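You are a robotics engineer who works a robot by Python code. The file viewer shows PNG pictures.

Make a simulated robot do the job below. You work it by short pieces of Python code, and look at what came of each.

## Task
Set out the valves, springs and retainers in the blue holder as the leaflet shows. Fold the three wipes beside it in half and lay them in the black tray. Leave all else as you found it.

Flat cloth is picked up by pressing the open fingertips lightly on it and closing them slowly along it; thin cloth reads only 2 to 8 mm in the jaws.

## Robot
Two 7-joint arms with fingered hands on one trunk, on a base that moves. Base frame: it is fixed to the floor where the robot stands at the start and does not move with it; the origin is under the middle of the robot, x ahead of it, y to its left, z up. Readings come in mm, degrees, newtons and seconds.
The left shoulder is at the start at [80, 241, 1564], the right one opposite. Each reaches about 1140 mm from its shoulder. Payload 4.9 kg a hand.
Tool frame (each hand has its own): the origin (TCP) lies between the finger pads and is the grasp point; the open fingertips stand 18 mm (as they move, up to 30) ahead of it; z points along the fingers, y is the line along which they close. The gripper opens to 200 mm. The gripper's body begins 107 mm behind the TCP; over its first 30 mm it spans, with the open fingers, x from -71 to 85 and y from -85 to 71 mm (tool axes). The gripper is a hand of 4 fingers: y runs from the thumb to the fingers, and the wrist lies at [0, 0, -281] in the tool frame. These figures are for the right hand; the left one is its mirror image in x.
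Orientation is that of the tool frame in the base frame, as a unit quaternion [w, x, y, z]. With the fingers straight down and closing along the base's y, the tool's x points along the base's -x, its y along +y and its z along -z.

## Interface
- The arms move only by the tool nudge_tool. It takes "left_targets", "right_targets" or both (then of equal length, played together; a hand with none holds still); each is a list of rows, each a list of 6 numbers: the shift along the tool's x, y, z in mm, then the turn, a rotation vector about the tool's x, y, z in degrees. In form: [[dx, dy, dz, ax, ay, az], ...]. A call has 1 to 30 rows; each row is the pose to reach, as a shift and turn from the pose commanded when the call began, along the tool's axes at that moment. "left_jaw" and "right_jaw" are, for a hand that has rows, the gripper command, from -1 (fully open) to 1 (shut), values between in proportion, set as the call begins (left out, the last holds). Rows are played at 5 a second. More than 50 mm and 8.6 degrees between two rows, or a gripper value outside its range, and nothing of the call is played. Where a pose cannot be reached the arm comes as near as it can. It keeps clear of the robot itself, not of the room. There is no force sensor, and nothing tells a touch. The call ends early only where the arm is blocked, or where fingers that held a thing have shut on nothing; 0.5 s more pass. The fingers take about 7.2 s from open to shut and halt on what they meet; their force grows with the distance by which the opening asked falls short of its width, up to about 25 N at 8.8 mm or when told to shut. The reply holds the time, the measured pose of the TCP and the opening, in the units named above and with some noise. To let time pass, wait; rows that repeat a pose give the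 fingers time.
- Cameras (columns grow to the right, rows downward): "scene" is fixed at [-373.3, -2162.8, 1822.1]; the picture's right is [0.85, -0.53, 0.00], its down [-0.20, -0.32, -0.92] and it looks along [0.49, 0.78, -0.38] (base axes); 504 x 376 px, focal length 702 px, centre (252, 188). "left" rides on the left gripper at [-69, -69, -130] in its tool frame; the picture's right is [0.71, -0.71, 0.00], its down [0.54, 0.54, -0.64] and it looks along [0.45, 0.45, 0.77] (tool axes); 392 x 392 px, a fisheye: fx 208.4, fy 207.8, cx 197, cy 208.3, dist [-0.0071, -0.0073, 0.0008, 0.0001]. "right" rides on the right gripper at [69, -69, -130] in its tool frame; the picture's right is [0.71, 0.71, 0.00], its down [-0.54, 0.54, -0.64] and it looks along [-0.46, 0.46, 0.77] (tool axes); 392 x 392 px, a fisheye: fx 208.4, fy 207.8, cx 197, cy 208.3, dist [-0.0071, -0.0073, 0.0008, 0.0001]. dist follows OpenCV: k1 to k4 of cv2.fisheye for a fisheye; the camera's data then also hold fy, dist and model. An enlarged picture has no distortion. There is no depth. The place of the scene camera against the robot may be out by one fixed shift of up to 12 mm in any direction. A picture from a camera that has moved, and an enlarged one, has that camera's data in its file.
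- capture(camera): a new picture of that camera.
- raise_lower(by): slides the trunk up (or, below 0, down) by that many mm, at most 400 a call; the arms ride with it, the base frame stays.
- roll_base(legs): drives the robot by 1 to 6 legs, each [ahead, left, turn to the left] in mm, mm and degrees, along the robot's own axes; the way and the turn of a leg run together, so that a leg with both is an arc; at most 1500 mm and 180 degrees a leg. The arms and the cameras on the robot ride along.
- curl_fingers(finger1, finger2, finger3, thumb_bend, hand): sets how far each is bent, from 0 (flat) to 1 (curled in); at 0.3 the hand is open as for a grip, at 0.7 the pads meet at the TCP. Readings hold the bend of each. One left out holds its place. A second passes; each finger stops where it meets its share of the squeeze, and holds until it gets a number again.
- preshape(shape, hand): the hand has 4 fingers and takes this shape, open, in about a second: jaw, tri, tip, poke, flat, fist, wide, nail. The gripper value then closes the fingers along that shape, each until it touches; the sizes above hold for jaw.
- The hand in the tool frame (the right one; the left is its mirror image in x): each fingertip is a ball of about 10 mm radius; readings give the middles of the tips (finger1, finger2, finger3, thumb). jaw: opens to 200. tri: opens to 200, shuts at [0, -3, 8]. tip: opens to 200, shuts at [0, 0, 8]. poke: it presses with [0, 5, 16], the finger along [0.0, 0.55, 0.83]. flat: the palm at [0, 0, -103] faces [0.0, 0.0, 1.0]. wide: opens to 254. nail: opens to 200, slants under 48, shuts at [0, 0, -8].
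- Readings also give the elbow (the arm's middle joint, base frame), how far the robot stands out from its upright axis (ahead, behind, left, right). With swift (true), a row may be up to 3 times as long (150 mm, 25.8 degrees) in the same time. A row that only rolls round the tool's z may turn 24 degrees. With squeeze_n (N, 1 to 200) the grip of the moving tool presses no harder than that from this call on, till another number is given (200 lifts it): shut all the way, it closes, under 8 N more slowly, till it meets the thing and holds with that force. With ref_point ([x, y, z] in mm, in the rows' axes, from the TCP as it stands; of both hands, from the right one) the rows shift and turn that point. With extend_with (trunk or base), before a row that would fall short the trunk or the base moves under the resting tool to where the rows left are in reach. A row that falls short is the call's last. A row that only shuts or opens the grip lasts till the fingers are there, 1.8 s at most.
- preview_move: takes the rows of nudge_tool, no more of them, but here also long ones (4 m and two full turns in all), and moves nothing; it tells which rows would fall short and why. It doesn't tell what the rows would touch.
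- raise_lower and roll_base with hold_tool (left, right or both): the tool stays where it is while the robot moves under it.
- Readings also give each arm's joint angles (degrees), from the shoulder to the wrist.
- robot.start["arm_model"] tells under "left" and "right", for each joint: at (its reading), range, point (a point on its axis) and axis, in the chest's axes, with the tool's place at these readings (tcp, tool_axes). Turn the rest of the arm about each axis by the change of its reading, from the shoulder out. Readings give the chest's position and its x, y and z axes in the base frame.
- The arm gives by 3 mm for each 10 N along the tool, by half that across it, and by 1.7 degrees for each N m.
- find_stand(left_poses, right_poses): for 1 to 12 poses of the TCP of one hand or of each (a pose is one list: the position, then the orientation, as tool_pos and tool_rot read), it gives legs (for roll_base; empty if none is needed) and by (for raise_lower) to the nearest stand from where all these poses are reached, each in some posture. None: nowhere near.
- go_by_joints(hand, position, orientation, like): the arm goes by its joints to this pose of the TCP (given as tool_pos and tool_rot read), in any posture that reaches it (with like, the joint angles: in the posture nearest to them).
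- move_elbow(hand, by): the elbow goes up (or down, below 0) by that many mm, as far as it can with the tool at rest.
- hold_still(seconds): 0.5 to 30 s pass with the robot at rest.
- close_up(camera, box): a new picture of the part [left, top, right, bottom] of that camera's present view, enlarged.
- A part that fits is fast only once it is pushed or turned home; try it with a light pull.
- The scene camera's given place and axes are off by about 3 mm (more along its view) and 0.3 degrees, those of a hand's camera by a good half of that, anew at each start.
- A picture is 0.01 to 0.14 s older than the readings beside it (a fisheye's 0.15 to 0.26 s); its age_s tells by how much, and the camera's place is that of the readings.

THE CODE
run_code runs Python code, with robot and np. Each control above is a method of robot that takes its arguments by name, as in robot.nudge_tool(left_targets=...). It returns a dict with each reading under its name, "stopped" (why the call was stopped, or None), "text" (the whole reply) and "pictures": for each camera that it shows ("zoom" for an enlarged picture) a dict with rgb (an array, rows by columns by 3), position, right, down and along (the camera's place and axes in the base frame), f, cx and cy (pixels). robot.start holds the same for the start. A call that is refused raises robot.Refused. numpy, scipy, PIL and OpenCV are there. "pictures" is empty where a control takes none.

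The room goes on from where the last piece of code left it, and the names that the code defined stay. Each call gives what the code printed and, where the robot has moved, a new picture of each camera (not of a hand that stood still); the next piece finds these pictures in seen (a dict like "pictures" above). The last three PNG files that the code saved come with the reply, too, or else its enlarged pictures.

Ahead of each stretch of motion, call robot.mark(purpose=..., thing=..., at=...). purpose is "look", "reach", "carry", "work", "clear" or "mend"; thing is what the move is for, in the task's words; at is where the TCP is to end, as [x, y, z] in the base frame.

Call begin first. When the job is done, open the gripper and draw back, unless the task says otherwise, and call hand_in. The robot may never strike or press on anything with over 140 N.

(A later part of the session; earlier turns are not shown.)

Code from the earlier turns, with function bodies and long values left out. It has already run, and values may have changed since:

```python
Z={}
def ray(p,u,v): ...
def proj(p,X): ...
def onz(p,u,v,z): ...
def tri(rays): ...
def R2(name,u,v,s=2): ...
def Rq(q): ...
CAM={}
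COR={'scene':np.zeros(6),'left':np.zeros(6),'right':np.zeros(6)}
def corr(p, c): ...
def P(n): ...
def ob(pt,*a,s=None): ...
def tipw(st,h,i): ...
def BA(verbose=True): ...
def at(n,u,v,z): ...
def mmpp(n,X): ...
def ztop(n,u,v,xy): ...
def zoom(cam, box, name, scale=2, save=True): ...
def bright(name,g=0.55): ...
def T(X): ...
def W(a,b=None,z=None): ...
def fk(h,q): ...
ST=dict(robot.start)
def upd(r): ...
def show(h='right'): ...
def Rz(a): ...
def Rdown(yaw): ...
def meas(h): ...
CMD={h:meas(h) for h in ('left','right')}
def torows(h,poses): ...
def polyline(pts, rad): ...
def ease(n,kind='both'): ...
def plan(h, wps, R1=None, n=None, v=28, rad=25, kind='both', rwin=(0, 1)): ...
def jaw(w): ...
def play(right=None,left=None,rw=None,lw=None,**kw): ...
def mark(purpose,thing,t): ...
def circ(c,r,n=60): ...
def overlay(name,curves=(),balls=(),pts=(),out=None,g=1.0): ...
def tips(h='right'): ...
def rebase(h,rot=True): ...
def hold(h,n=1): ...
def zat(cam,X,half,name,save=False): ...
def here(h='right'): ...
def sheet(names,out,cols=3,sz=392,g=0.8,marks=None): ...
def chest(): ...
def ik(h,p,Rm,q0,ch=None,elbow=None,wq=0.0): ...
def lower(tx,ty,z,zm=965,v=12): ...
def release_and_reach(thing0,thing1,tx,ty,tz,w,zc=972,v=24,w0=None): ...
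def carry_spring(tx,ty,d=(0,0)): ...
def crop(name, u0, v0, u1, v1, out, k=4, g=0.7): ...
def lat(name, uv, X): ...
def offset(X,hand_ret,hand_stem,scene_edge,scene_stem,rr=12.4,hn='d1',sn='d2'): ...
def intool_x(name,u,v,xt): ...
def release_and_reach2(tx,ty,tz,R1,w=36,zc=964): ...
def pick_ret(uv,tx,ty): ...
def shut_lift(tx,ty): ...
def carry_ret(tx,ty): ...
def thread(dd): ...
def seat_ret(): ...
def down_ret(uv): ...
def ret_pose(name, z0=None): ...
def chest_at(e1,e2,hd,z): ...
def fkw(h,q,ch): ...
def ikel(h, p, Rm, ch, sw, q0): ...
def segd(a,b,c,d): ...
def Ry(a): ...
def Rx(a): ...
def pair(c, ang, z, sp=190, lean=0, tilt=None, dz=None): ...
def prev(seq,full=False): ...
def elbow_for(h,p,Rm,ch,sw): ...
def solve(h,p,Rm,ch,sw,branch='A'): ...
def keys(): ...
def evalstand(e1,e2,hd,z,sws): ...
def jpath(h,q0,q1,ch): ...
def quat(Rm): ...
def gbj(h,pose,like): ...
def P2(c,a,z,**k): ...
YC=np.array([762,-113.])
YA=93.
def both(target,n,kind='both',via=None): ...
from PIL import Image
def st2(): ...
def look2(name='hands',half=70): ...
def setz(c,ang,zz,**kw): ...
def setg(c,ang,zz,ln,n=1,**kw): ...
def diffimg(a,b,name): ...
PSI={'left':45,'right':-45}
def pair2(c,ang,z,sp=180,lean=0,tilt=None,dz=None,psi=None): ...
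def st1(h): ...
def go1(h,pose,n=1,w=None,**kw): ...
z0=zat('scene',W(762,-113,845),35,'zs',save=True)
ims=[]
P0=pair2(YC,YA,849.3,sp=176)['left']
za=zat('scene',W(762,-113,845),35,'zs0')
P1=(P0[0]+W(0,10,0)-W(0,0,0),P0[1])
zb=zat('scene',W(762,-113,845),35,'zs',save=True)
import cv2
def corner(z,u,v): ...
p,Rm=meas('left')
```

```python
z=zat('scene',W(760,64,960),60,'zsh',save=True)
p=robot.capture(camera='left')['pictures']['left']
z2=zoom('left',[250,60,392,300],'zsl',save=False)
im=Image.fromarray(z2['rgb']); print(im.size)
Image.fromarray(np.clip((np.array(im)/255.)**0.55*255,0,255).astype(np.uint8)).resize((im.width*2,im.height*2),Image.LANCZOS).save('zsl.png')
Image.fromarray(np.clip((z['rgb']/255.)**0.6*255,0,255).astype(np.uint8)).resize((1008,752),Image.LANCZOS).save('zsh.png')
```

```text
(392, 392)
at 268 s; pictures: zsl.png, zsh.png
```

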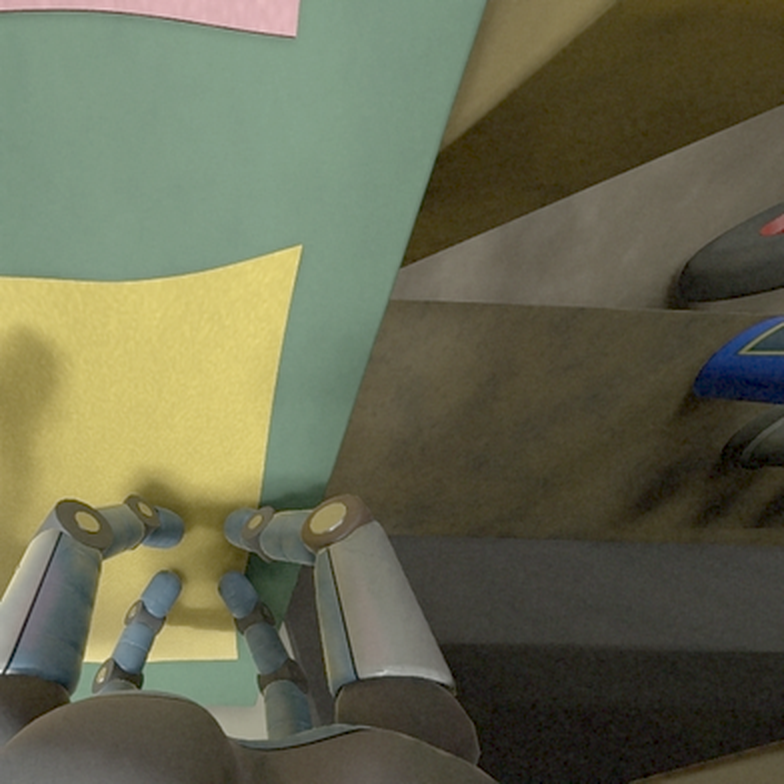

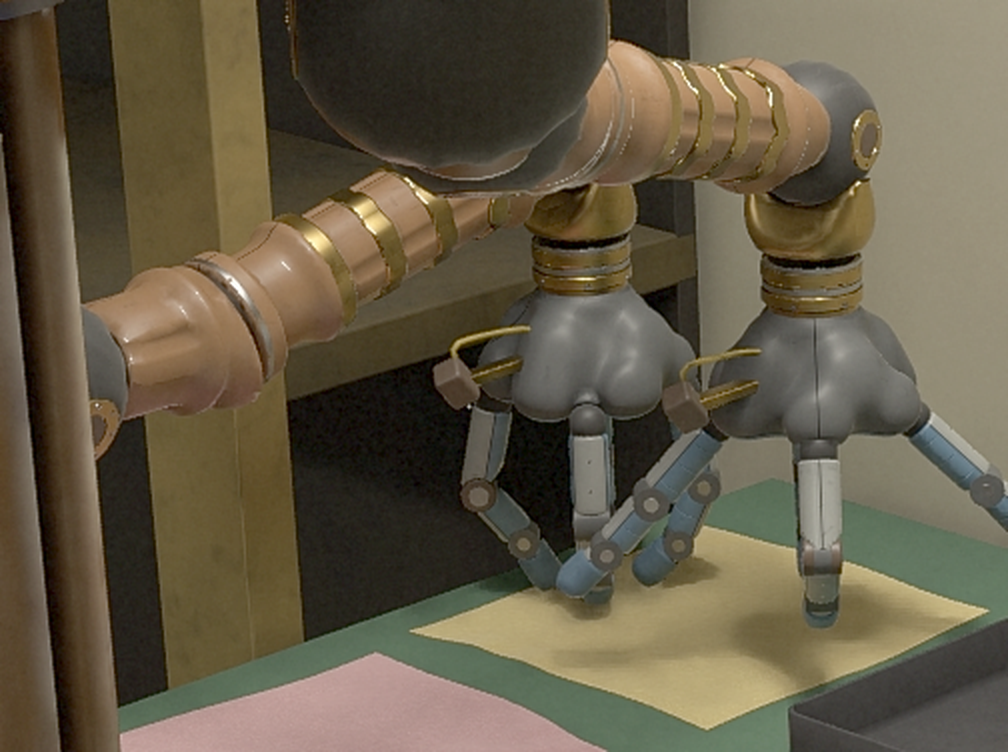

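```python
def onplane(n,u,v,ax,val):
    o,d=ray(P(n),u/2,v/2); o=np.array(o); oT=np.array(T(o),float); dT=(np.array(T(o+d*1000),float)-oT)/1000
    return (oT+dT*(val-oT[ax])/dT[ax]).round(0)
for e1 in (985,1000): print('upright',onplane('zsh',697,275,0,e1))
for e2 in (64,120,160,200):
    print(e2,[onplane('zsh',u,v,1,e2).tolist() for u,v in ((290,402),(695,275),(290,355),(690,235))])
```

```text
upright [985. 128. 963.]
upright [1000.  144.  957.]
64 [[594.0, 64.0, 984.0], [925.0, 64.0, 989.0], [597.0, 64.0, 1013.0], [922.0, 64.0, 1017.0]]
120 [[636.0, 120.0, 961.0], [976.0, 120.0, 967.0], [639.0, 120.0, 991.0], [973.0, 120.0, 995.0]]
160 [[666.0, 160.0, 945.0], [1013.0, 160.0, 951.0], [669.0, 160.0, 975.0], [1009.0, 160.0, 980.0]]
200 [[696.0, 200.0, 929.0], [1049.0, 200.0, 935.0], [699.0, 200.0, 959.0], [1046.0, 200.0, 964.0]]
at 268 s; pictures: none, as the robot has not moved
```

```python
print([T(t) for t in tips('right')])
mark('mend','yellow wipe',(757,-27,858))
YC=(762,-109)
up=pair2(YC,YA,857,sp=164)['left']
go1('left',(CMD['left'][0]+np.array([0,0,6.]),CMD['left'][1]))
ps=plan('left',[T(up[0])],up[1],n=6)
r=play(left=ps,lw=84); st1('left')
go1('left',pair2(YC,YA,850.2,sp=164)['left'],n=2); st1('left')
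za=zat('scene',W(762,-113,845),35,'zs0')
mark('work','yellow wipe',(757,-27,858))
Pc=CMD['left']
def tiny(P,k): return (P[0]+np.array([0,0,0.02*(-1)**k]),P[1])
for k in range(3):
    r=go1('left',tiny(Pc,k),w=0,squeeze_n=5); st1('left')
    if r['stopped']: break
zb=zat('scene',W(762,-113,845),35,'zs',save=True)
diffimg(za,zb,'diff')
```

```text
[array([ 660.9, -106.6,  894.6]), array([ 793.2, -174.4,  885. ]), array([ 875.6, -300.8,  893.7]), array([ 742.2, -230.1,  885.1])]
left t 271.0 T [757.6 -26.7 865. ] err [-0.1  0.4  0. ] rot err [-0.1, -0.06, -0.15] grip 83.6
  left t 271.0 cmdz 857.0 err [-0.1  0.4  0. ] [-0.1, -0.1, 0.2] grip 83.6 r [50.6, 50.9, 51.8, 51.0] tz [8.0, 7.3, 7.8, 8.5] z [857.1, 857.8, 857.1, 856.4]
  left t 271.7 cmdz 850.2 err [-0.   0.3  1.7] [0.0, 0.0, -0.0] grip 83.9 r [50.6, 50.9, 51.2, 51.0] tz [8.0, 7.3, 7.5, 8.5] z [851.9, 852.6, 852.4, 851.4]
  left t 275.8 cmdz 850.2 err [0.5 0.2 2.3] [-0.1, 0.1, 0.2] grip 40.3 r [11.7, 18.9, 2.2, 42.5] tz [7.1, 6.4, 8.3, 7.0] z [853.4, 854.1, 852.2, 853.5]
  left t 276.2 cmdz 850.2 err [ 0.4 -0.3  2.4] [-0.1, -0.1, 0.2] grip 37.5 r [11.9, 17.4, 2.7, 41.9] tz [7.7, 5.4, 9.3, 6.0] z [852.9, 855.2, 851.3, 854.5]
  left t 276.5 cmdz 850.2 err [ 0.4 -0.4  2.5] [-0.3, -0.0, 0.2] grip 37.9 r [11.9, 17.4, 2.7, 39.9] tz [7.7, 5.4, 9.3, 5.5] z [853.0, 855.4, 851.4, 855.0]
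at 277 s; pictures: scene, left, zs.png, diff.png
```

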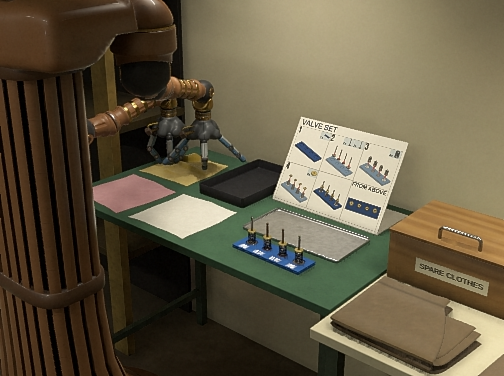

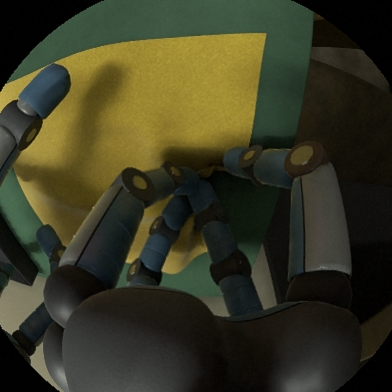

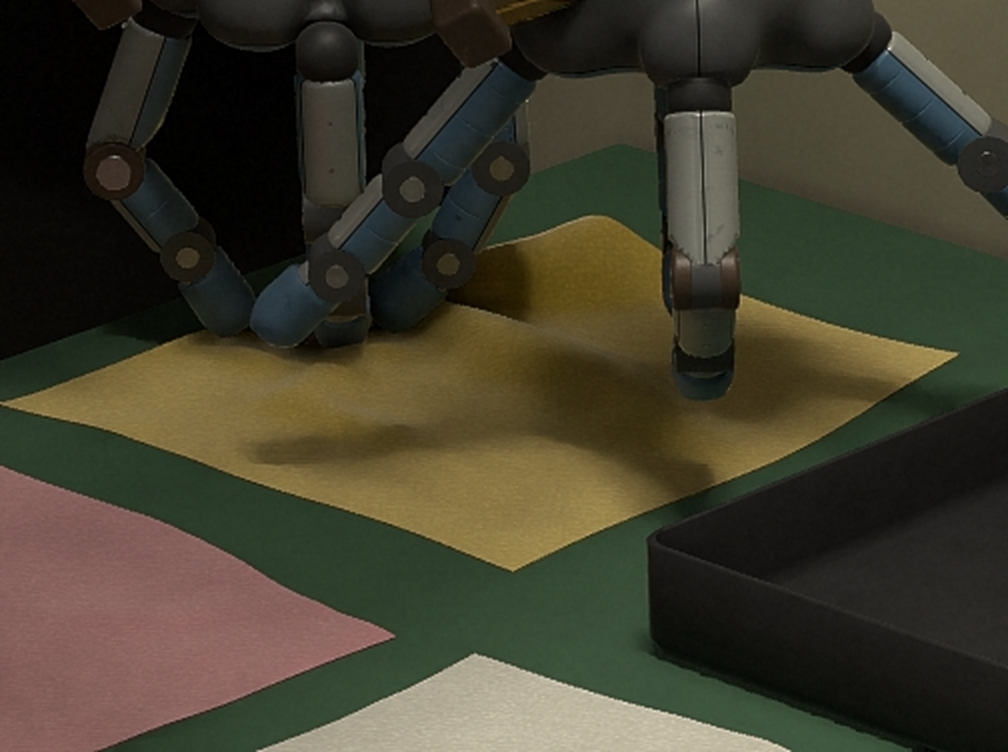

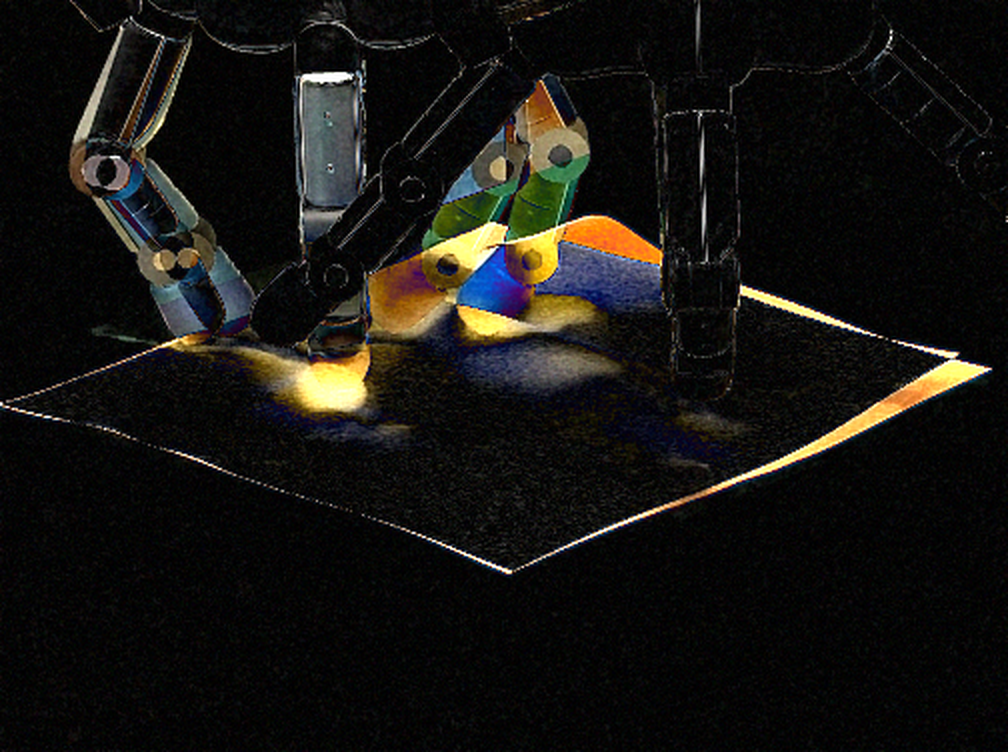

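```python
print(ST['left_fingertips'])
p,Rm=meas('left')
def bright(z,name,g=0.6,size=None):
    im=Image.fromarray(np.clip((z['rgb']/255.)**g*255,0,255).astype(np.uint8))
    im.resize(size or (im.width*2,im.height*2),Image.LANCZOS).save(name+'.png')
z=zat('left',p+Rm@np.array([0,0,18]),60,'zl'); bright(z,'zl')
z=zoom('left',[10,10,330,330],'zl2',save=False); bright(z,'zl2',0.8)
z=zoom('right',[110,10,392,292],'zr',save=False); bright(z,'zr',0.8)
```

```text
[[-11.8, -1.3, 7.7], [-0.2, 17.4, 5.4], [2.5, -0.9, 9.3], [0.5, -39.9, 5.5]]
at 277 s; pictures: zl.png, zl2.png, zr.png
```

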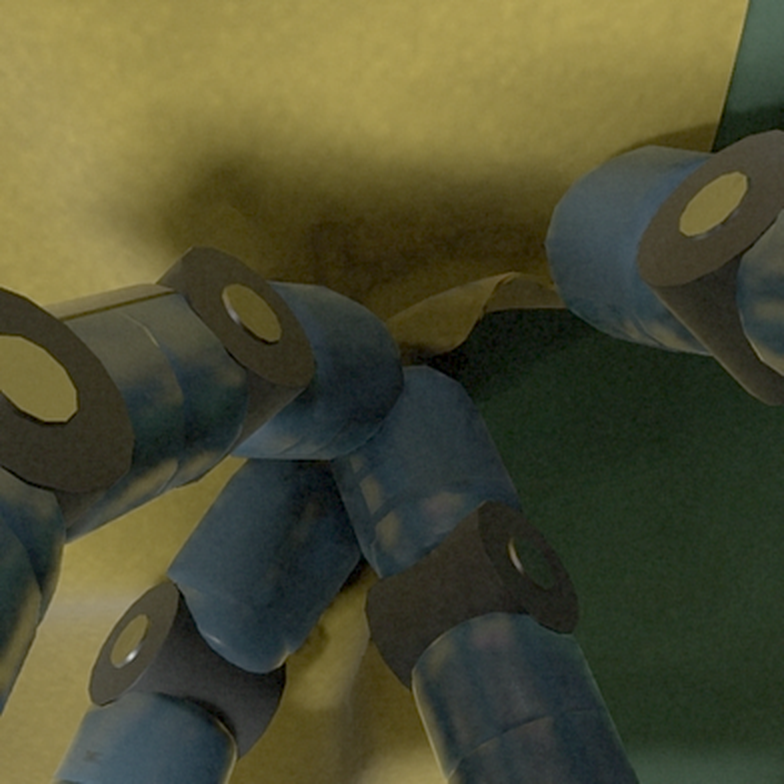

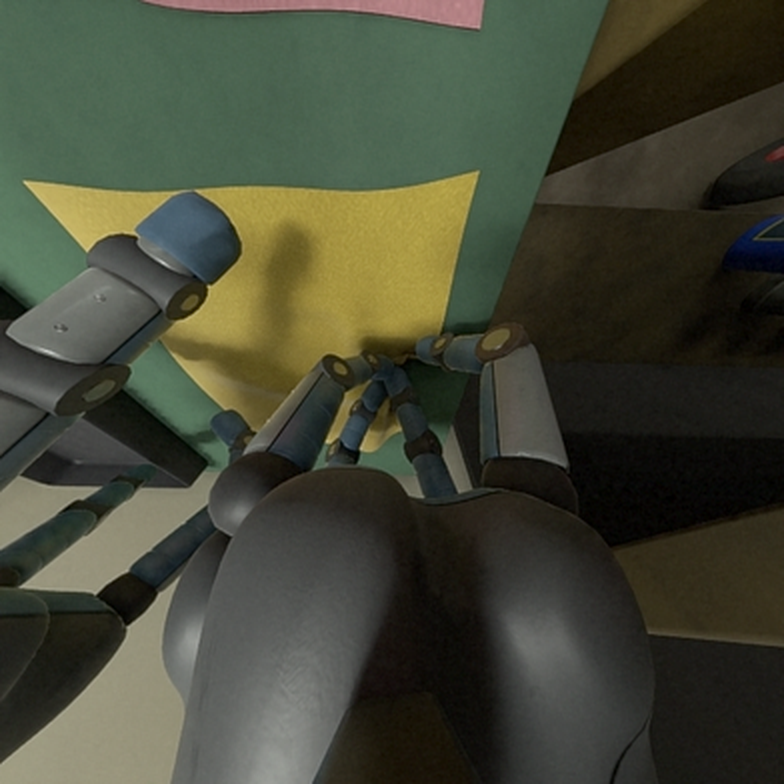

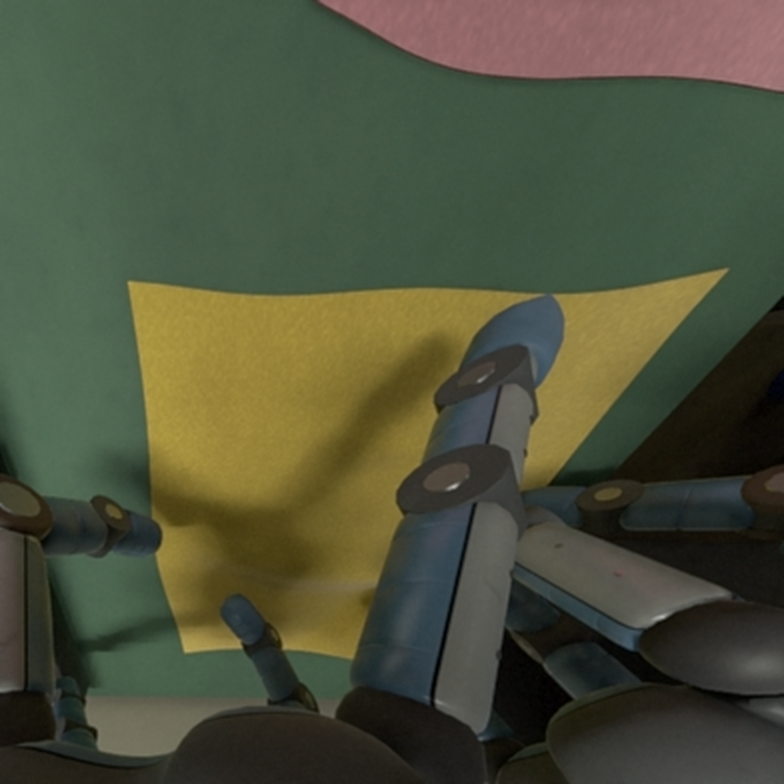

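```python
for u,v in ((612,548),(784,512),(650,635),(784,645)):
    print((u,v),[onplane('zl2',u,v,1,e2).tolist() for e2 in (64,120,160)])
for n,pts in (('zl2',((478,171),(23,180))),('zr',((128,281),(728,268),(184,654)))):
    print([T(at(n,u,v,841)).tolist() for u,v in pts])
```

```text
(612, 548) [[752.0, 64.0, 974.0], [807.0, 120.0, 965.0], [846.0, 160.0, 958.0]]
(784, 512) [[703.0, 64.0, 975.0], [730.0, 120.0, 967.0], [749.0, 160.0, 960.0]]
(650, 635) [[761.0, 64.0, 996.0], [820.0, 120.0, 1000.0], [863.0, 160.0, 1002.0]]
(784, 645) [[727.0, 64.0, 996.0], [767.0, 120.0, 999.0], [796.0, 160.0, 1001.0]]
[[628.2323944988048, 11.24360083313512, 841.0], [643.4522507765588, -234.0486645329967, 841.0]]
[[647.2211493062459, -235.9439765233241, 841.0], [630.4173861364972, 10.759848362532836, 841.0], [897.6229241252059, -205.89172383591765, 841.0]]
at 277 s; pictures: none, as the robot has not moved
```

```python
mark('mend','yellow wipe',(790,8,864))
p0,R0=CMD['left']
tgt=p0+R0[:,0]*46+np.array([0,0,6.])
ps=plan('left',[T(p0+R0[:,0]*4+np.array([0,0,6.])),T(tgt)],n=7,rad=3)
r=play(left=ps); st1('left')
zb=zat('scene',W(762,-113,845),35,'zs',save=True)
z=zoom('left',[10,10,330,330],'zl2',save=False); bright(z,'zl2',0.8)
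```

```text
left t 278.4 T [788.4   7.3 865. ] err [-0.1  0.2  0.8] rot err [-0.1, -0.06, -0.15] grip 20.8
  left t 278.4 cmdz 856.2 err [-0.1  0.2  0.8] [-0.1, -0.1, 0.2] grip 20.8 r [8.9, 14.7, 6.9, 33.9] tz [12.2, 10.5, 11.7, 7.9] z [852.8, 854.5, 853.3, 857.0]
at 279 s; pictures: scene, left, zs.png, zl2.png
```

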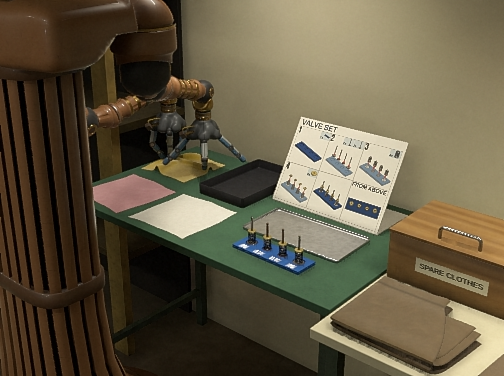

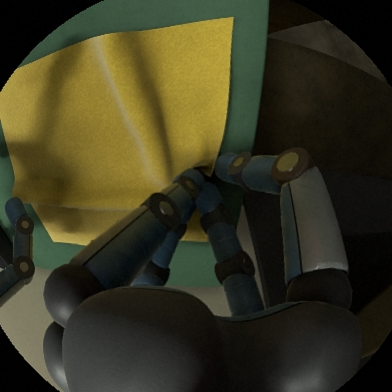

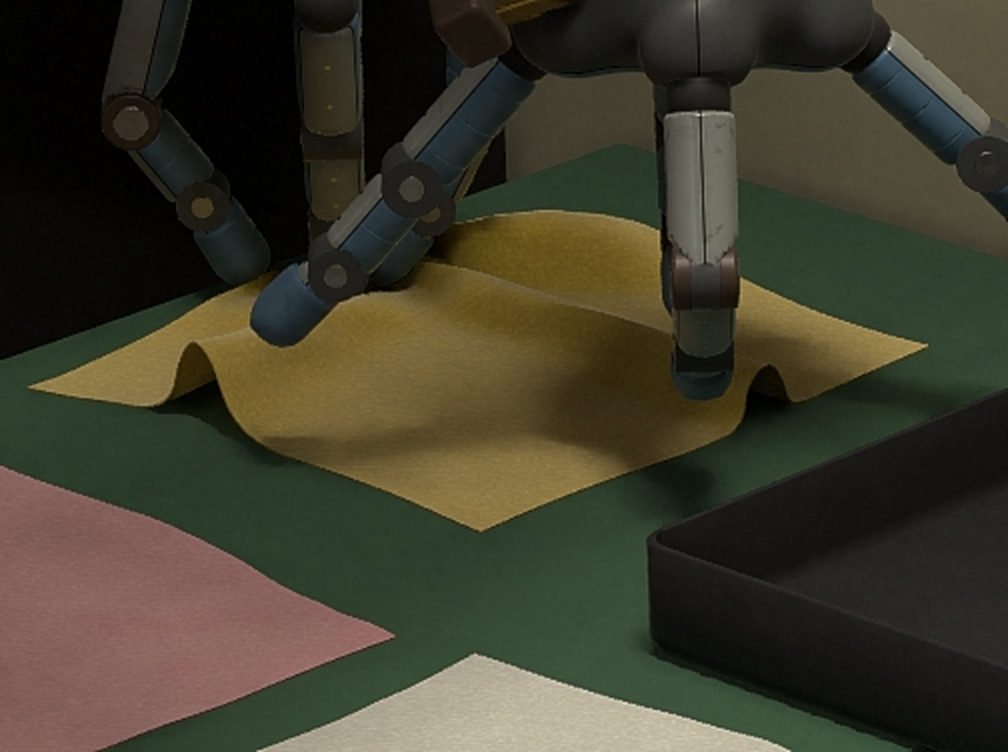

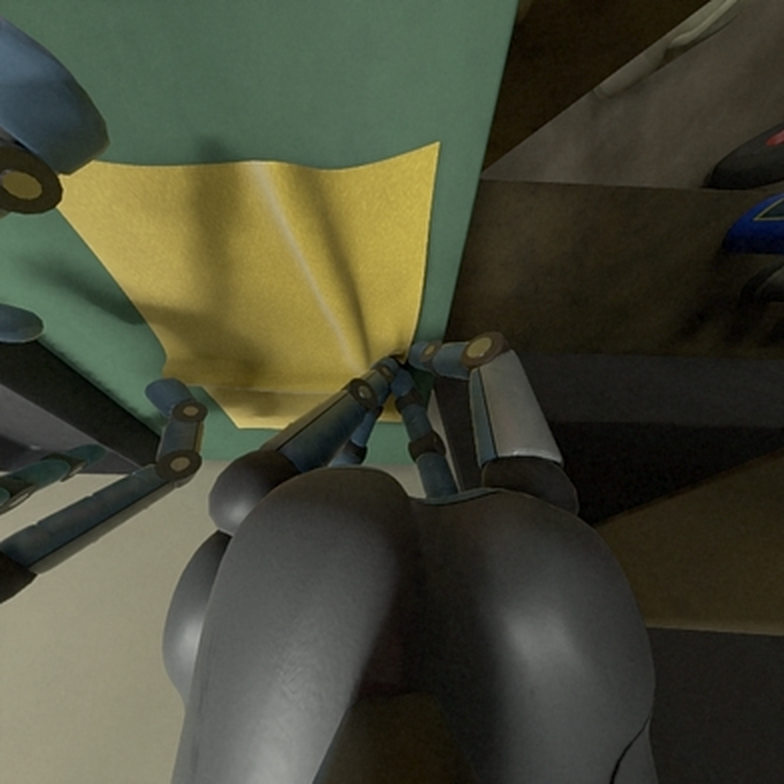

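```python
mark('mend','yellow wipe',(762,-105,905))
g=pair2((770,-105),YA,900,sp=200)
pl=hold('left',5)+plan('left',[T(CMD['left'][0]+np.array([0,0,25.])),T(g['left'][0])],g['left'][1],n=5,rad=10)
pr=plan('right',[T(g['right'][0])],g['right'][1],n=10)
r=play(left=pl,right=pr,lw=80,squeeze_n=200); st1('left')
r=upd(robot.preshape(shape='jaw',hand='right')); st1('right')
zb=zat('scene',W(762,-113,845),35,'zs',save=True)
z=zoom('left',[10,10,330,330],'zl2',save=False); bright(z,'zl2',0.8)
z=zoom('right',[62,10,382,330],'zr',save=False); bright(z,'zr',0.8)
```

```text
right t 282.7 T [ 775.9 -204.7  908.1] err [0.6 0.2 0.1] rot err [-0.01, 0.47, 0.01] grip 55.4
left t 282.7 T [764.7  -5.5 908. ] err [-0.  -0.3  0. ] rot err [-0.1, -0.06, 0.01] grip 79.9
  left t 282.7 cmdz 900.0 err [-0.  -0.3  0. ] [-0.1, -0.1, -0.0] grip 79.9 r [50.0, 50.0, 50.6, 50.4] tz [8.1, 8.2, 8.9, 8.4] z [900.0, 899.9, 899.0, 899.5]
  right t 283.6 cmdz 900.0 err [ 0.3 -0.3 -0.5] [0.2, 0.4, -0.0] grip 188.2 r [111.6, 108.3, 110.5, 108.1] tz [7.9, 9.4, 8.1, 9.0] z [900.4, 897.7, 898.6, 898.9]
at 284 s; pictures: scene, right, left, zs.png, zl2.png, zr.png
```

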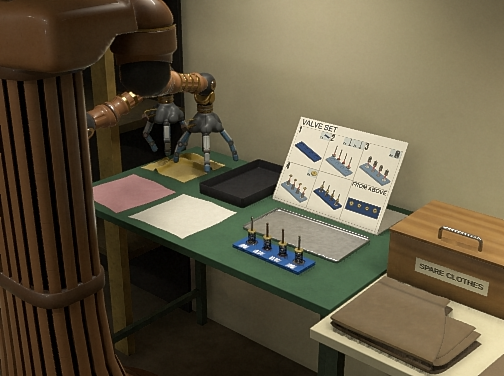

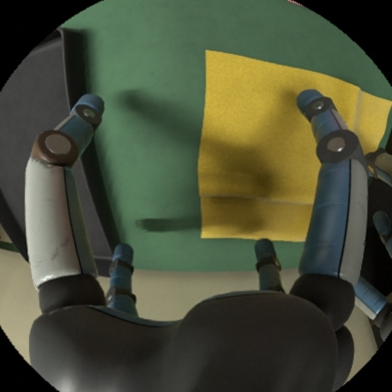

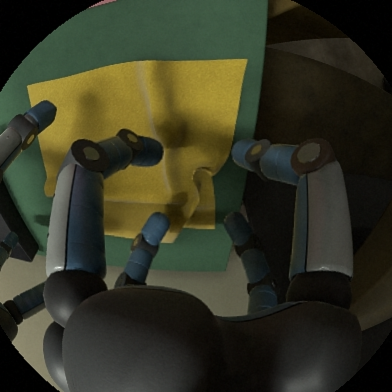

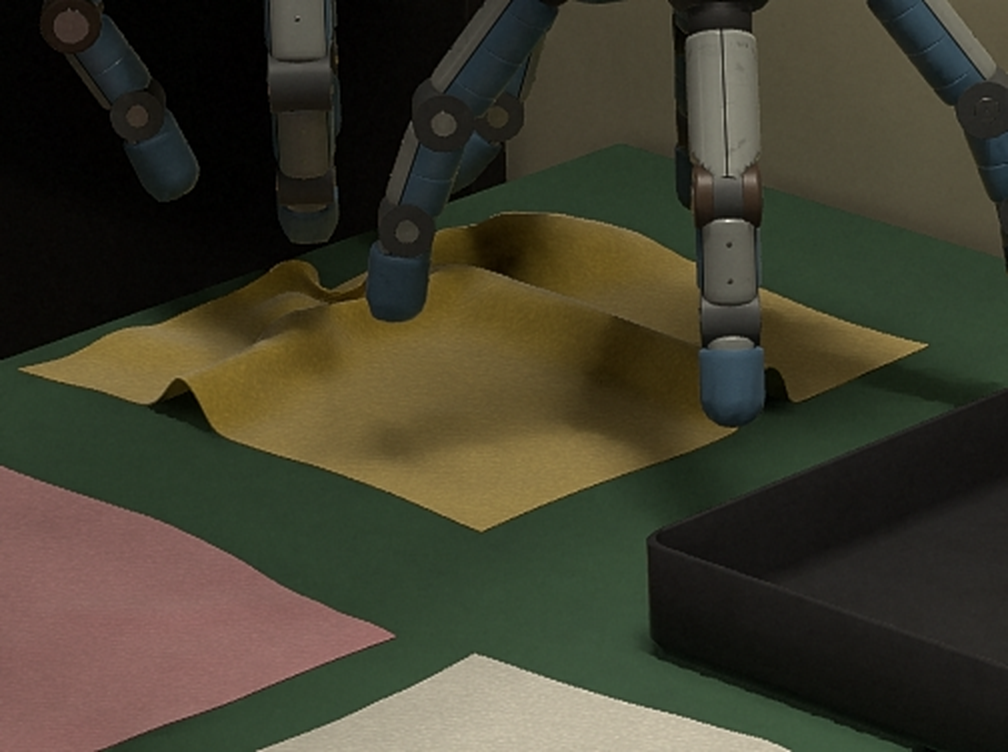

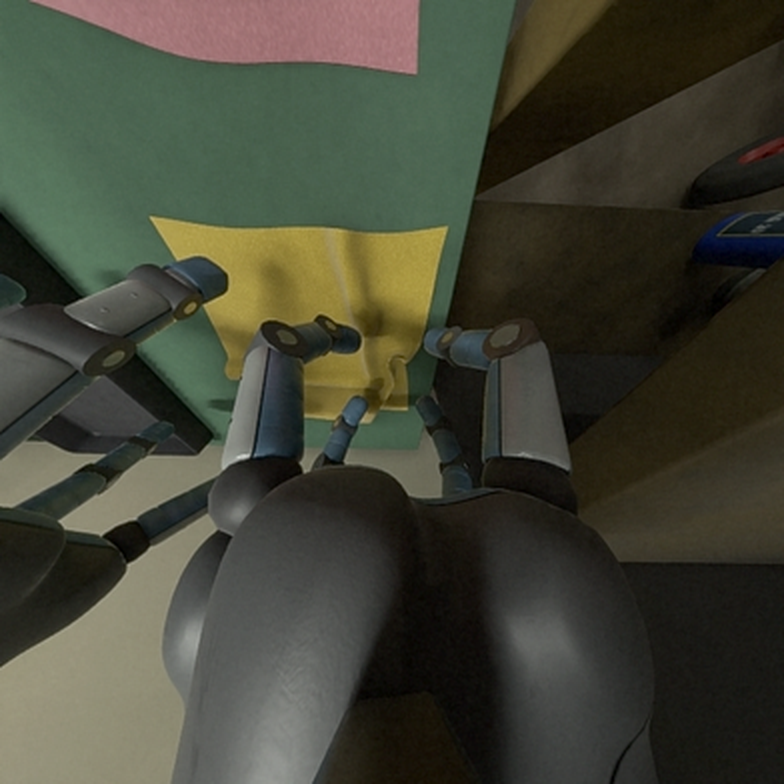

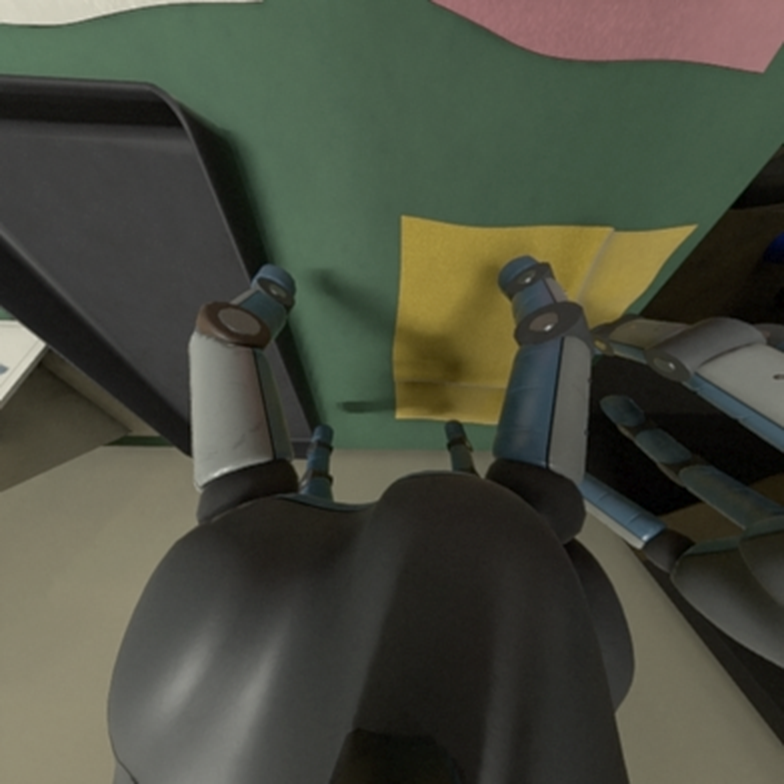

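```python
def tri2(obs):
    A=np.zeros((3,3)); b=np.zeros(3); rs=[]
    for n,u,v in obs:
        o,d=ray(P(n),u/2,v/2); d=d/np.linalg.norm(d); M=np.eye(3)-np.outer(d,d); A+=M; b+=M@o; rs.append((o,M))
    X=np.linalg.solve(A,b); return T(X).round(1),[round(float(np.linalg.norm(M@(X-o))),1) for o,M in rs]
print('NR',tri2([('zs',482,531),('zl2',150,216),('zr',402,215)]))
print('NL',tri2([('zs',19,369),('zl2',448,226),('zr',697,225)]))
print('FR',tri2([('zs',928,346),('zr',396,418)]))
print('FL',T(at('zl2',408,410,841)))
print('near ruck',tri2([('zs',180,379),('zl2',329,227),('zr',613,227)]))
print('right ruck',T(at('zl2',228,377,860)),T(at('zr',394,383,860)),onplane('zs',772,367,1,-192))
p,Rm=meas('left')
z=zat('left',W(815,-10,850),60,'zl'); bright(z,'zl',0.7)
# top view from the left camera
def topview(cam,e1=(600,960),e2=(-260,80),zc=841,s=2,p=None):
    p=p or robot.capture(camera=cam)['pictures'][cam]; pc=corr(p,COR[cam])
    E1,E2=np.meshgrid(np.arange(e1[1],e1[0],-1/s),np.arange(e2[1],e2[0],-1/s),indexing='ij')
    o=W(0,0,zc); a=W(1,0,zc)-o; b=W(0,1,zc)-o
    X=o+E1[...,None]*a+E2[...,None]*b
    return X,pc
```

```text
NR (array([ 663.1, -202.6,  839.3]), [2.1, 2.5, 1.1])
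NL (array([656.4,  32.7, 841. ]), [1.3, 1.9, 0.8])
FR (array([ 897.8, -190.7,  837.9]), [0.4, 0.4])
FL [865.1  24.2 841. ]
near ruck (array([661.5, -54.4, 860.4]), [2.6, 2.4, 3.5])
right ruck [ 801.  -199.7  860. ] [ 811.2 -199.5  860. ] [ 817. -192.  853.]
at 284 s; pictures: zl.png
```

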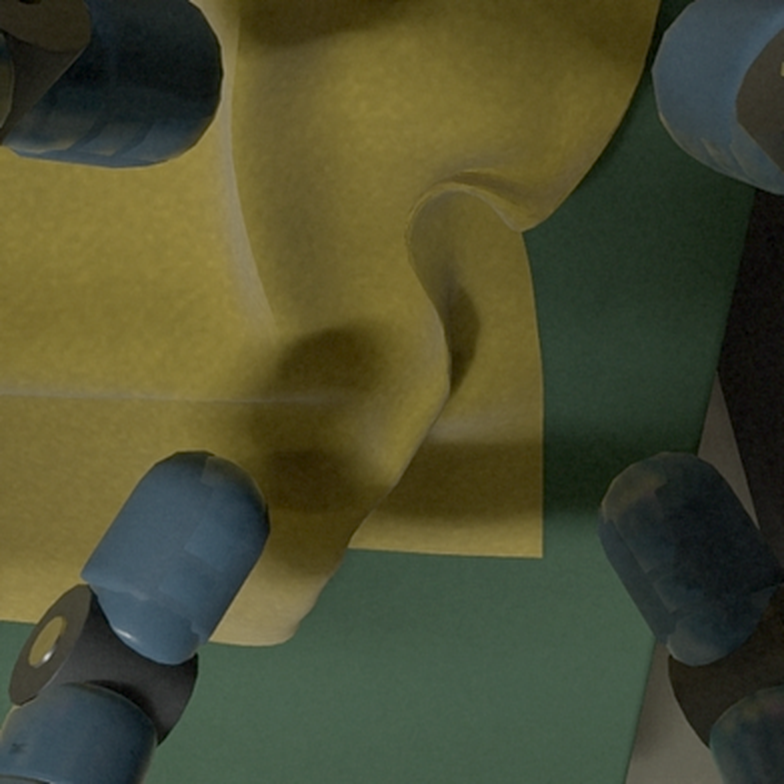

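```python
def hpose(h,e1,e2,z,ang=93,lean=0,tilt=0):
    Rm=Rdown(ang-180)@Rx(-lean)@Ry(tilt)@Rz(PSI[h])
    return (W(e1,e2,z)-8*Rm[:,2],Rm)
mark('mend','yellow wipe',(705,-80,858))
gl=hpose('left',690,0,862); gr=hpose('right',722,-148,862)
print(prev([{'left':gl,'right':gr},{'left':hpose('left',645,-24,850),'right':hpose('right',682,-190,850)}]))
# the right hand first closes to 80 mm while it is still wide of the left one
pr=plan('right',[(735,-185,900)],n=12)+[]
pl=plan('left',[(695,0,885)],n=12)
r=play(left=pl,right=pr,lw=30,rw=70); st1('left'); st1('right')
```

```text
every row is in reach
right t 286.8 T [ 734.4 -185.4  900.3] err [-0.6 -0.4  0.3] rot err [-0.01, 0.47, 0.01] grip 69.2
left t 286.8 T [694.9  -0.1 884.7] err [-0.1 -0.1 -0.3] rot err [-0.1, -0.06, 0.01] grip 30.2
  left t 286.8 cmdz 877.0 err [-0.1 -0.1 -0.3] [-0.1, -0.1, -0.0] grip 30.2 r [23.9, 25.0, 24.8, 24.9] tz [7.8, 7.7, 7.0, 7.5] z [876.9, 877.0, 877.7, 877.2]
  right t 286.8 cmdz 892.0 err [-0.6 -0.4  0.3] [0.2, 0.4, -0.0] grip 69.2 r [43.8, 43.7, 43.9, 44.7] tz [8.4, 7.5, 7.6, 8.1] z [892.2, 892.6, 892.4, 892.4]
at 287 s; pictures: scene, right, left
```

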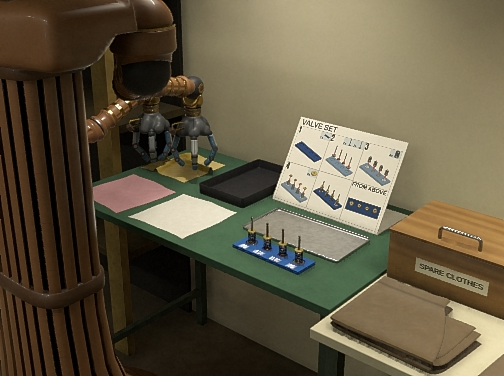

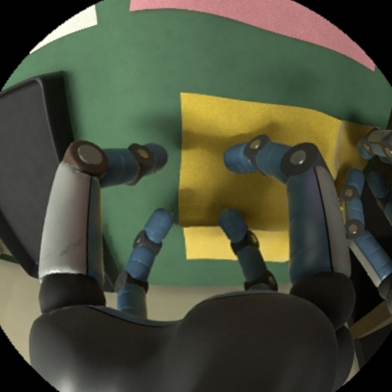

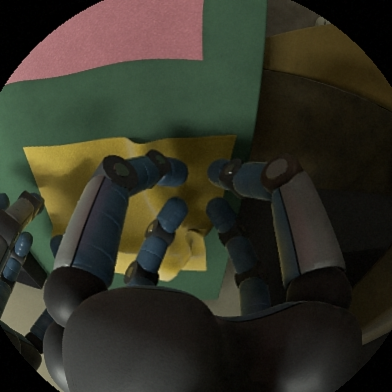

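```python
def go2(gl,gr,n,kind='both',**kw):
    pl=plan('left',[T(gl[0])],gl[1],n=n,kind=kind) if n>1 else [gl]
    pr=plan('right',[T(gr[0])],gr[1],n=n,kind=kind) if n>1 else [gr]
    import io,contextlib
    with contextlib.redirect_stdout(io.StringIO()) as f: r=play(left=pl,right=pr,**kw)
    if r['stopped']: print(f.getvalue()[:600])
    st1('left'); st1('right'); return r
pr=plan('right',[(715,-158,878),(715,-158,858.3)],n=5,rad=8); pl=plan('left',[(690,0,872),(690,0,857.8)],n=5,rad=5)
r=play(left=pl,right=pr); st1('left'); st1('right')
za=zat('scene',W(762,-113,845),35,'zs0')
r=go2(hpose('left',666,-13,849.8),hpose('right',694,-180,850.3),9)
zb=zat('scene',W(762,-113,845),35,'zs',save=True)
```

```text
right t 288.2 T [ 714.7 -158.1  860.1] err [-0.3 -0.1  1.8] rot err [-0.06, 0.25, -0.1] grip 69.7
left t 288.2 T [689.6   0.2 859.9] err [-0.4  0.2  2.1] rot err [0.0, 0.0, -0.15] grip 30.4
  left t 288.2 cmdz 849.8 err [-0.4  0.2  2.1] [0.0, 0.0, 0.2] grip 30.4 r [23.9, 25.0, 23.9, 24.0] tz [7.8, 7.7, 8.3, 7.7] z [852.1, 852.2, 851.6, 852.2]
  right t 288.2 cmdz 850.3 err [-0.3 -0.1  1.8] [0.2, 0.2, 0.1] grip 69.7 r [43.8, 45.0, 43.4, 44.7] tz [8.4, 8.3, 7.7, 8.1] z [851.9, 851.7, 852.3, 852.1]
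  left t 290.5 cmdz 849.8 err [0.6 1.6 2.5] [0.0, 0.2, 0.2] grip 29.4 r [24.9, 24.2, 22.8, 24.0] tz [7.7, 8.1, 7.5, 7.7] z [852.5, 852.2, 852.9, 852.6]
  right t 290.5 cmdz 850.3 err [-0.9  0.3  1.4] [0.1, 0.2, -0.0] grip 70.3 r [43.8, 45.0, 45.2, 44.7] tz [8.6, 8.3, 7.9, 8.1] z [851.3, 851.4, 851.6, 851.6]
at 290 s; pictures: scene, right, left, zs.png
```

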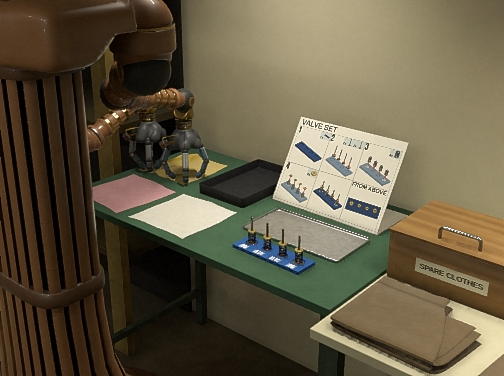

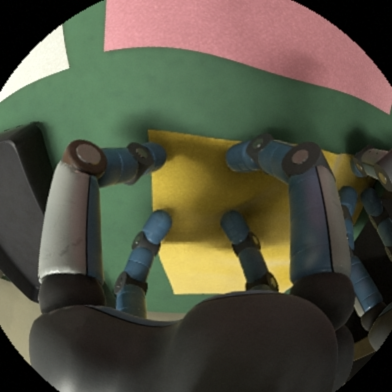

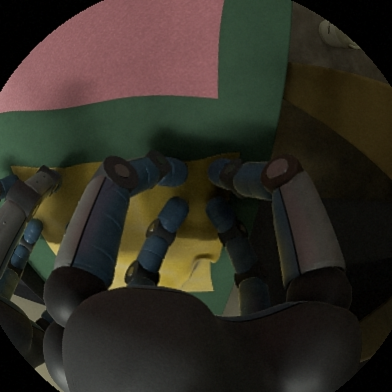

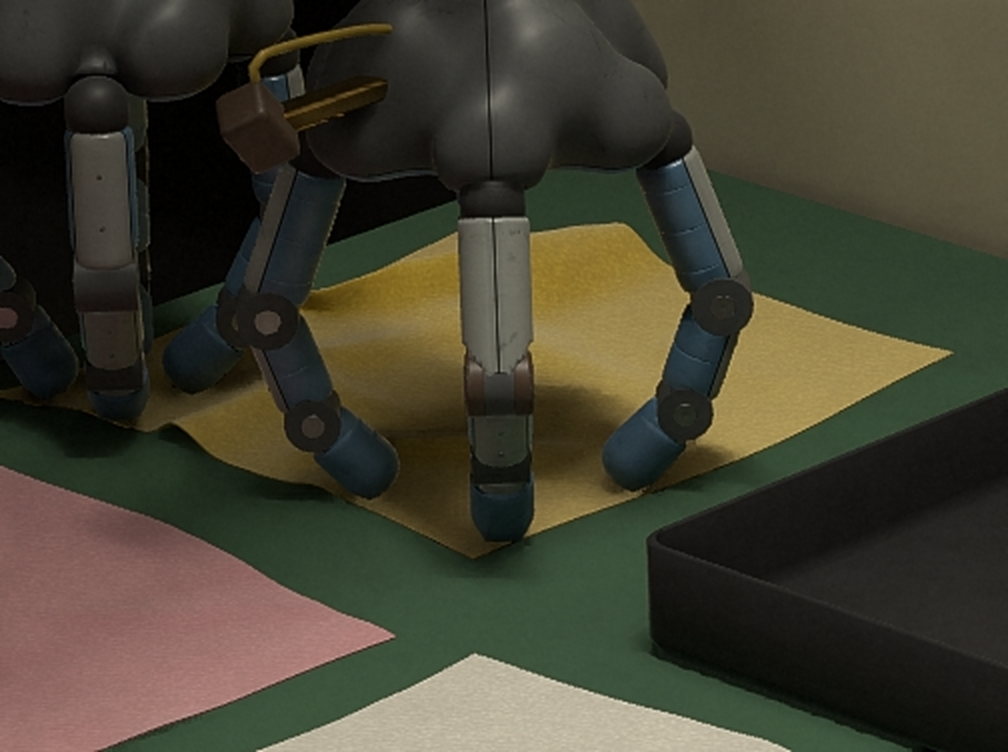

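```python
def topview(name,cams=('left','right'),e1=(580,960),e2=(-300,80),zc=841,s=2,g=0.7):
    outs=[]
    E1,E2=np.meshgrid(np.arange(e1[1],e1[0],-1/s),np.arange(e2[1],e2[0],-1/s),indexing='ij')
    o=W(0,0,zc); a=W(1,0,zc)-o; b=W(0,1,zc)-o
    X=o+E1[...,None]*a+E2[...,None]*b
    for cam in cams:
        if cam=='scene':
            pz=zat('scene',W(np.mean(e1),np.mean(e2),zc),int(0.11*max(e1[1]-e1[0],e2[1]-e2[0]))+8,'tv'); pc=P('tv'); rgb=pz['rgb']
        else:
            p=robot.capture(camera=cam)['pictures'][cam]; pc=corr(p,COR[cam]); rgb=p['rgb']
        uv=proj(pc,X).astype(np.float32)
        im=cv2.remap(rgb,uv[...,0]-0.5,uv[...,1]-0.5,cv2.INTER_CUBIC)
        im=np.clip((im/255.)**g*255,0,255).astype(np.uint8)
        for v in range(int(np.ceil(e1[0]/50))*50,e1[1],50):
            y=int((e1[1]-v)*s); ov=im.copy(); cv2.line(ov,(0,y),(im.shape[1],y),(255,255,255),1); im=cv2.addWeighted(ov,0.35,im,0.65,0); cv2.putText(im,str(v),(2,y-2),0,0.45,(0,255,255),1)
        for v in range(int(np.ceil(e2[0]/50))*50,e2[1],50):
            x=int((e2[1]-v)*s); ov=im.copy(); cv2.line(ov,(x,0),(x,im.shape[0]),(255,255,255),1); im=cv2.addWeighted(ov,0.35,im,0.65,0); cv2.putText(im,str(v),(x+2,12),0,0.45,(0,255,255),1)
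        outs.append(im)
    Image.fromarray(np.hstack(outs)).save(name+'.png')
topview('top')
z=zat('left',W(815,-10,850),55,'zl'); bright(z,'zl',0.7)
```

```text
at 290 s; pictures: top.png, zl.png
```

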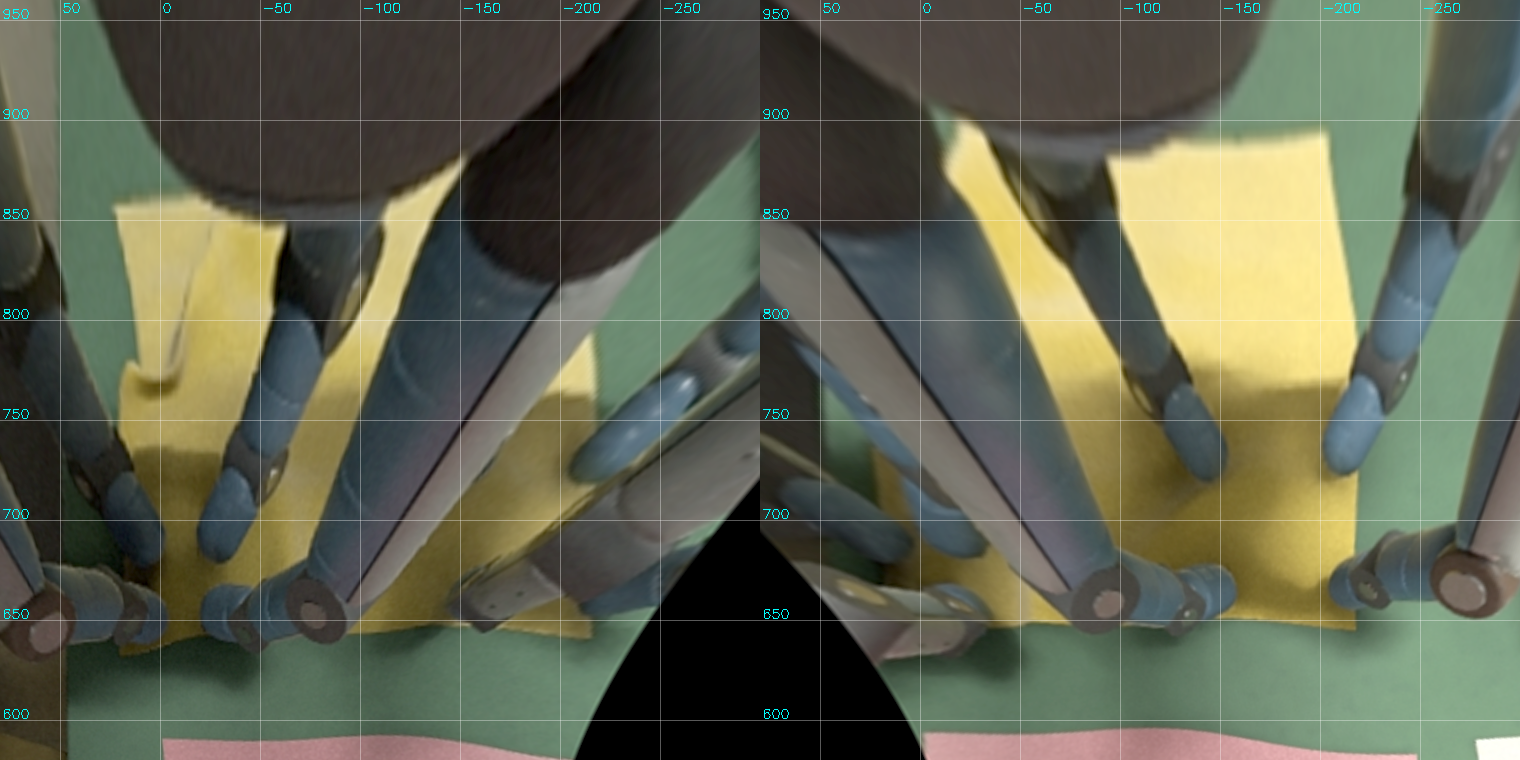

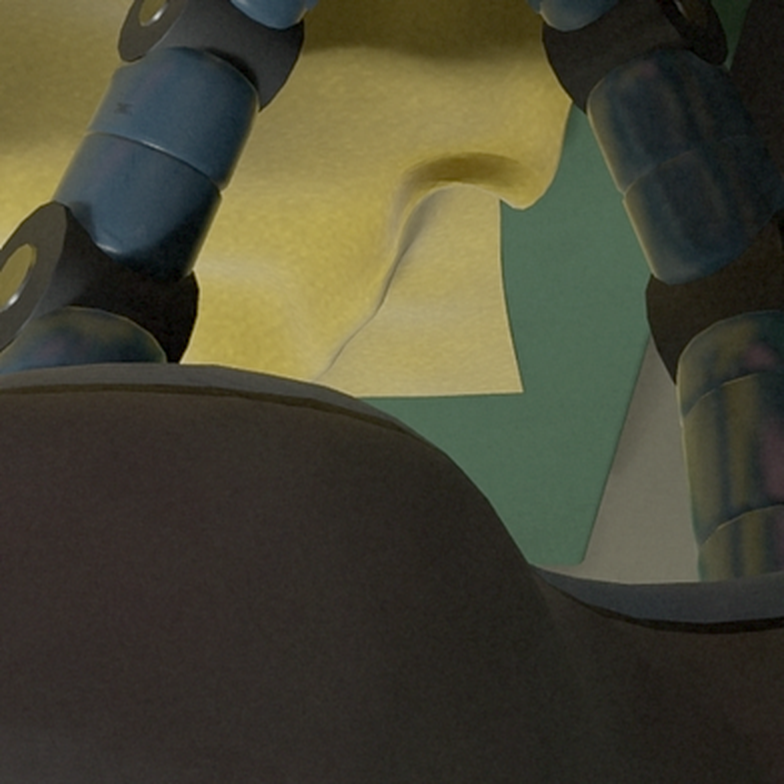

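```python
r=go2(hpose('left',644,-18,849.8),hpose('right',682,-206,850.0),8)
zb=zat('scene',W(762,-113,845),35,'zs',save=True)
topview('top')
```

```text
left t 292.6 cmdz 849.8 err [0.2 1.1 2.7] [-0.1, 0.2, 0.2] grip 28.6 r [24.4, 24.7, 24.9, 25.1] tz [7.9, 7.4, 8.2, 9.3] z [852.5, 853.1, 852.4, 851.1]
  right t 292.6 cmdz 850.0 err [-1.4  0.9  1.6] [0.1, 0.3, -0.0] grip 70.8 r [45.3, 45.0, 45.0, 44.7] tz [7.5, 8.3, 7.5, 8.1] z [852.4, 851.2, 851.8, 851.6]
at 293 s; pictures: scene, right, left, zs.png, top.png
```

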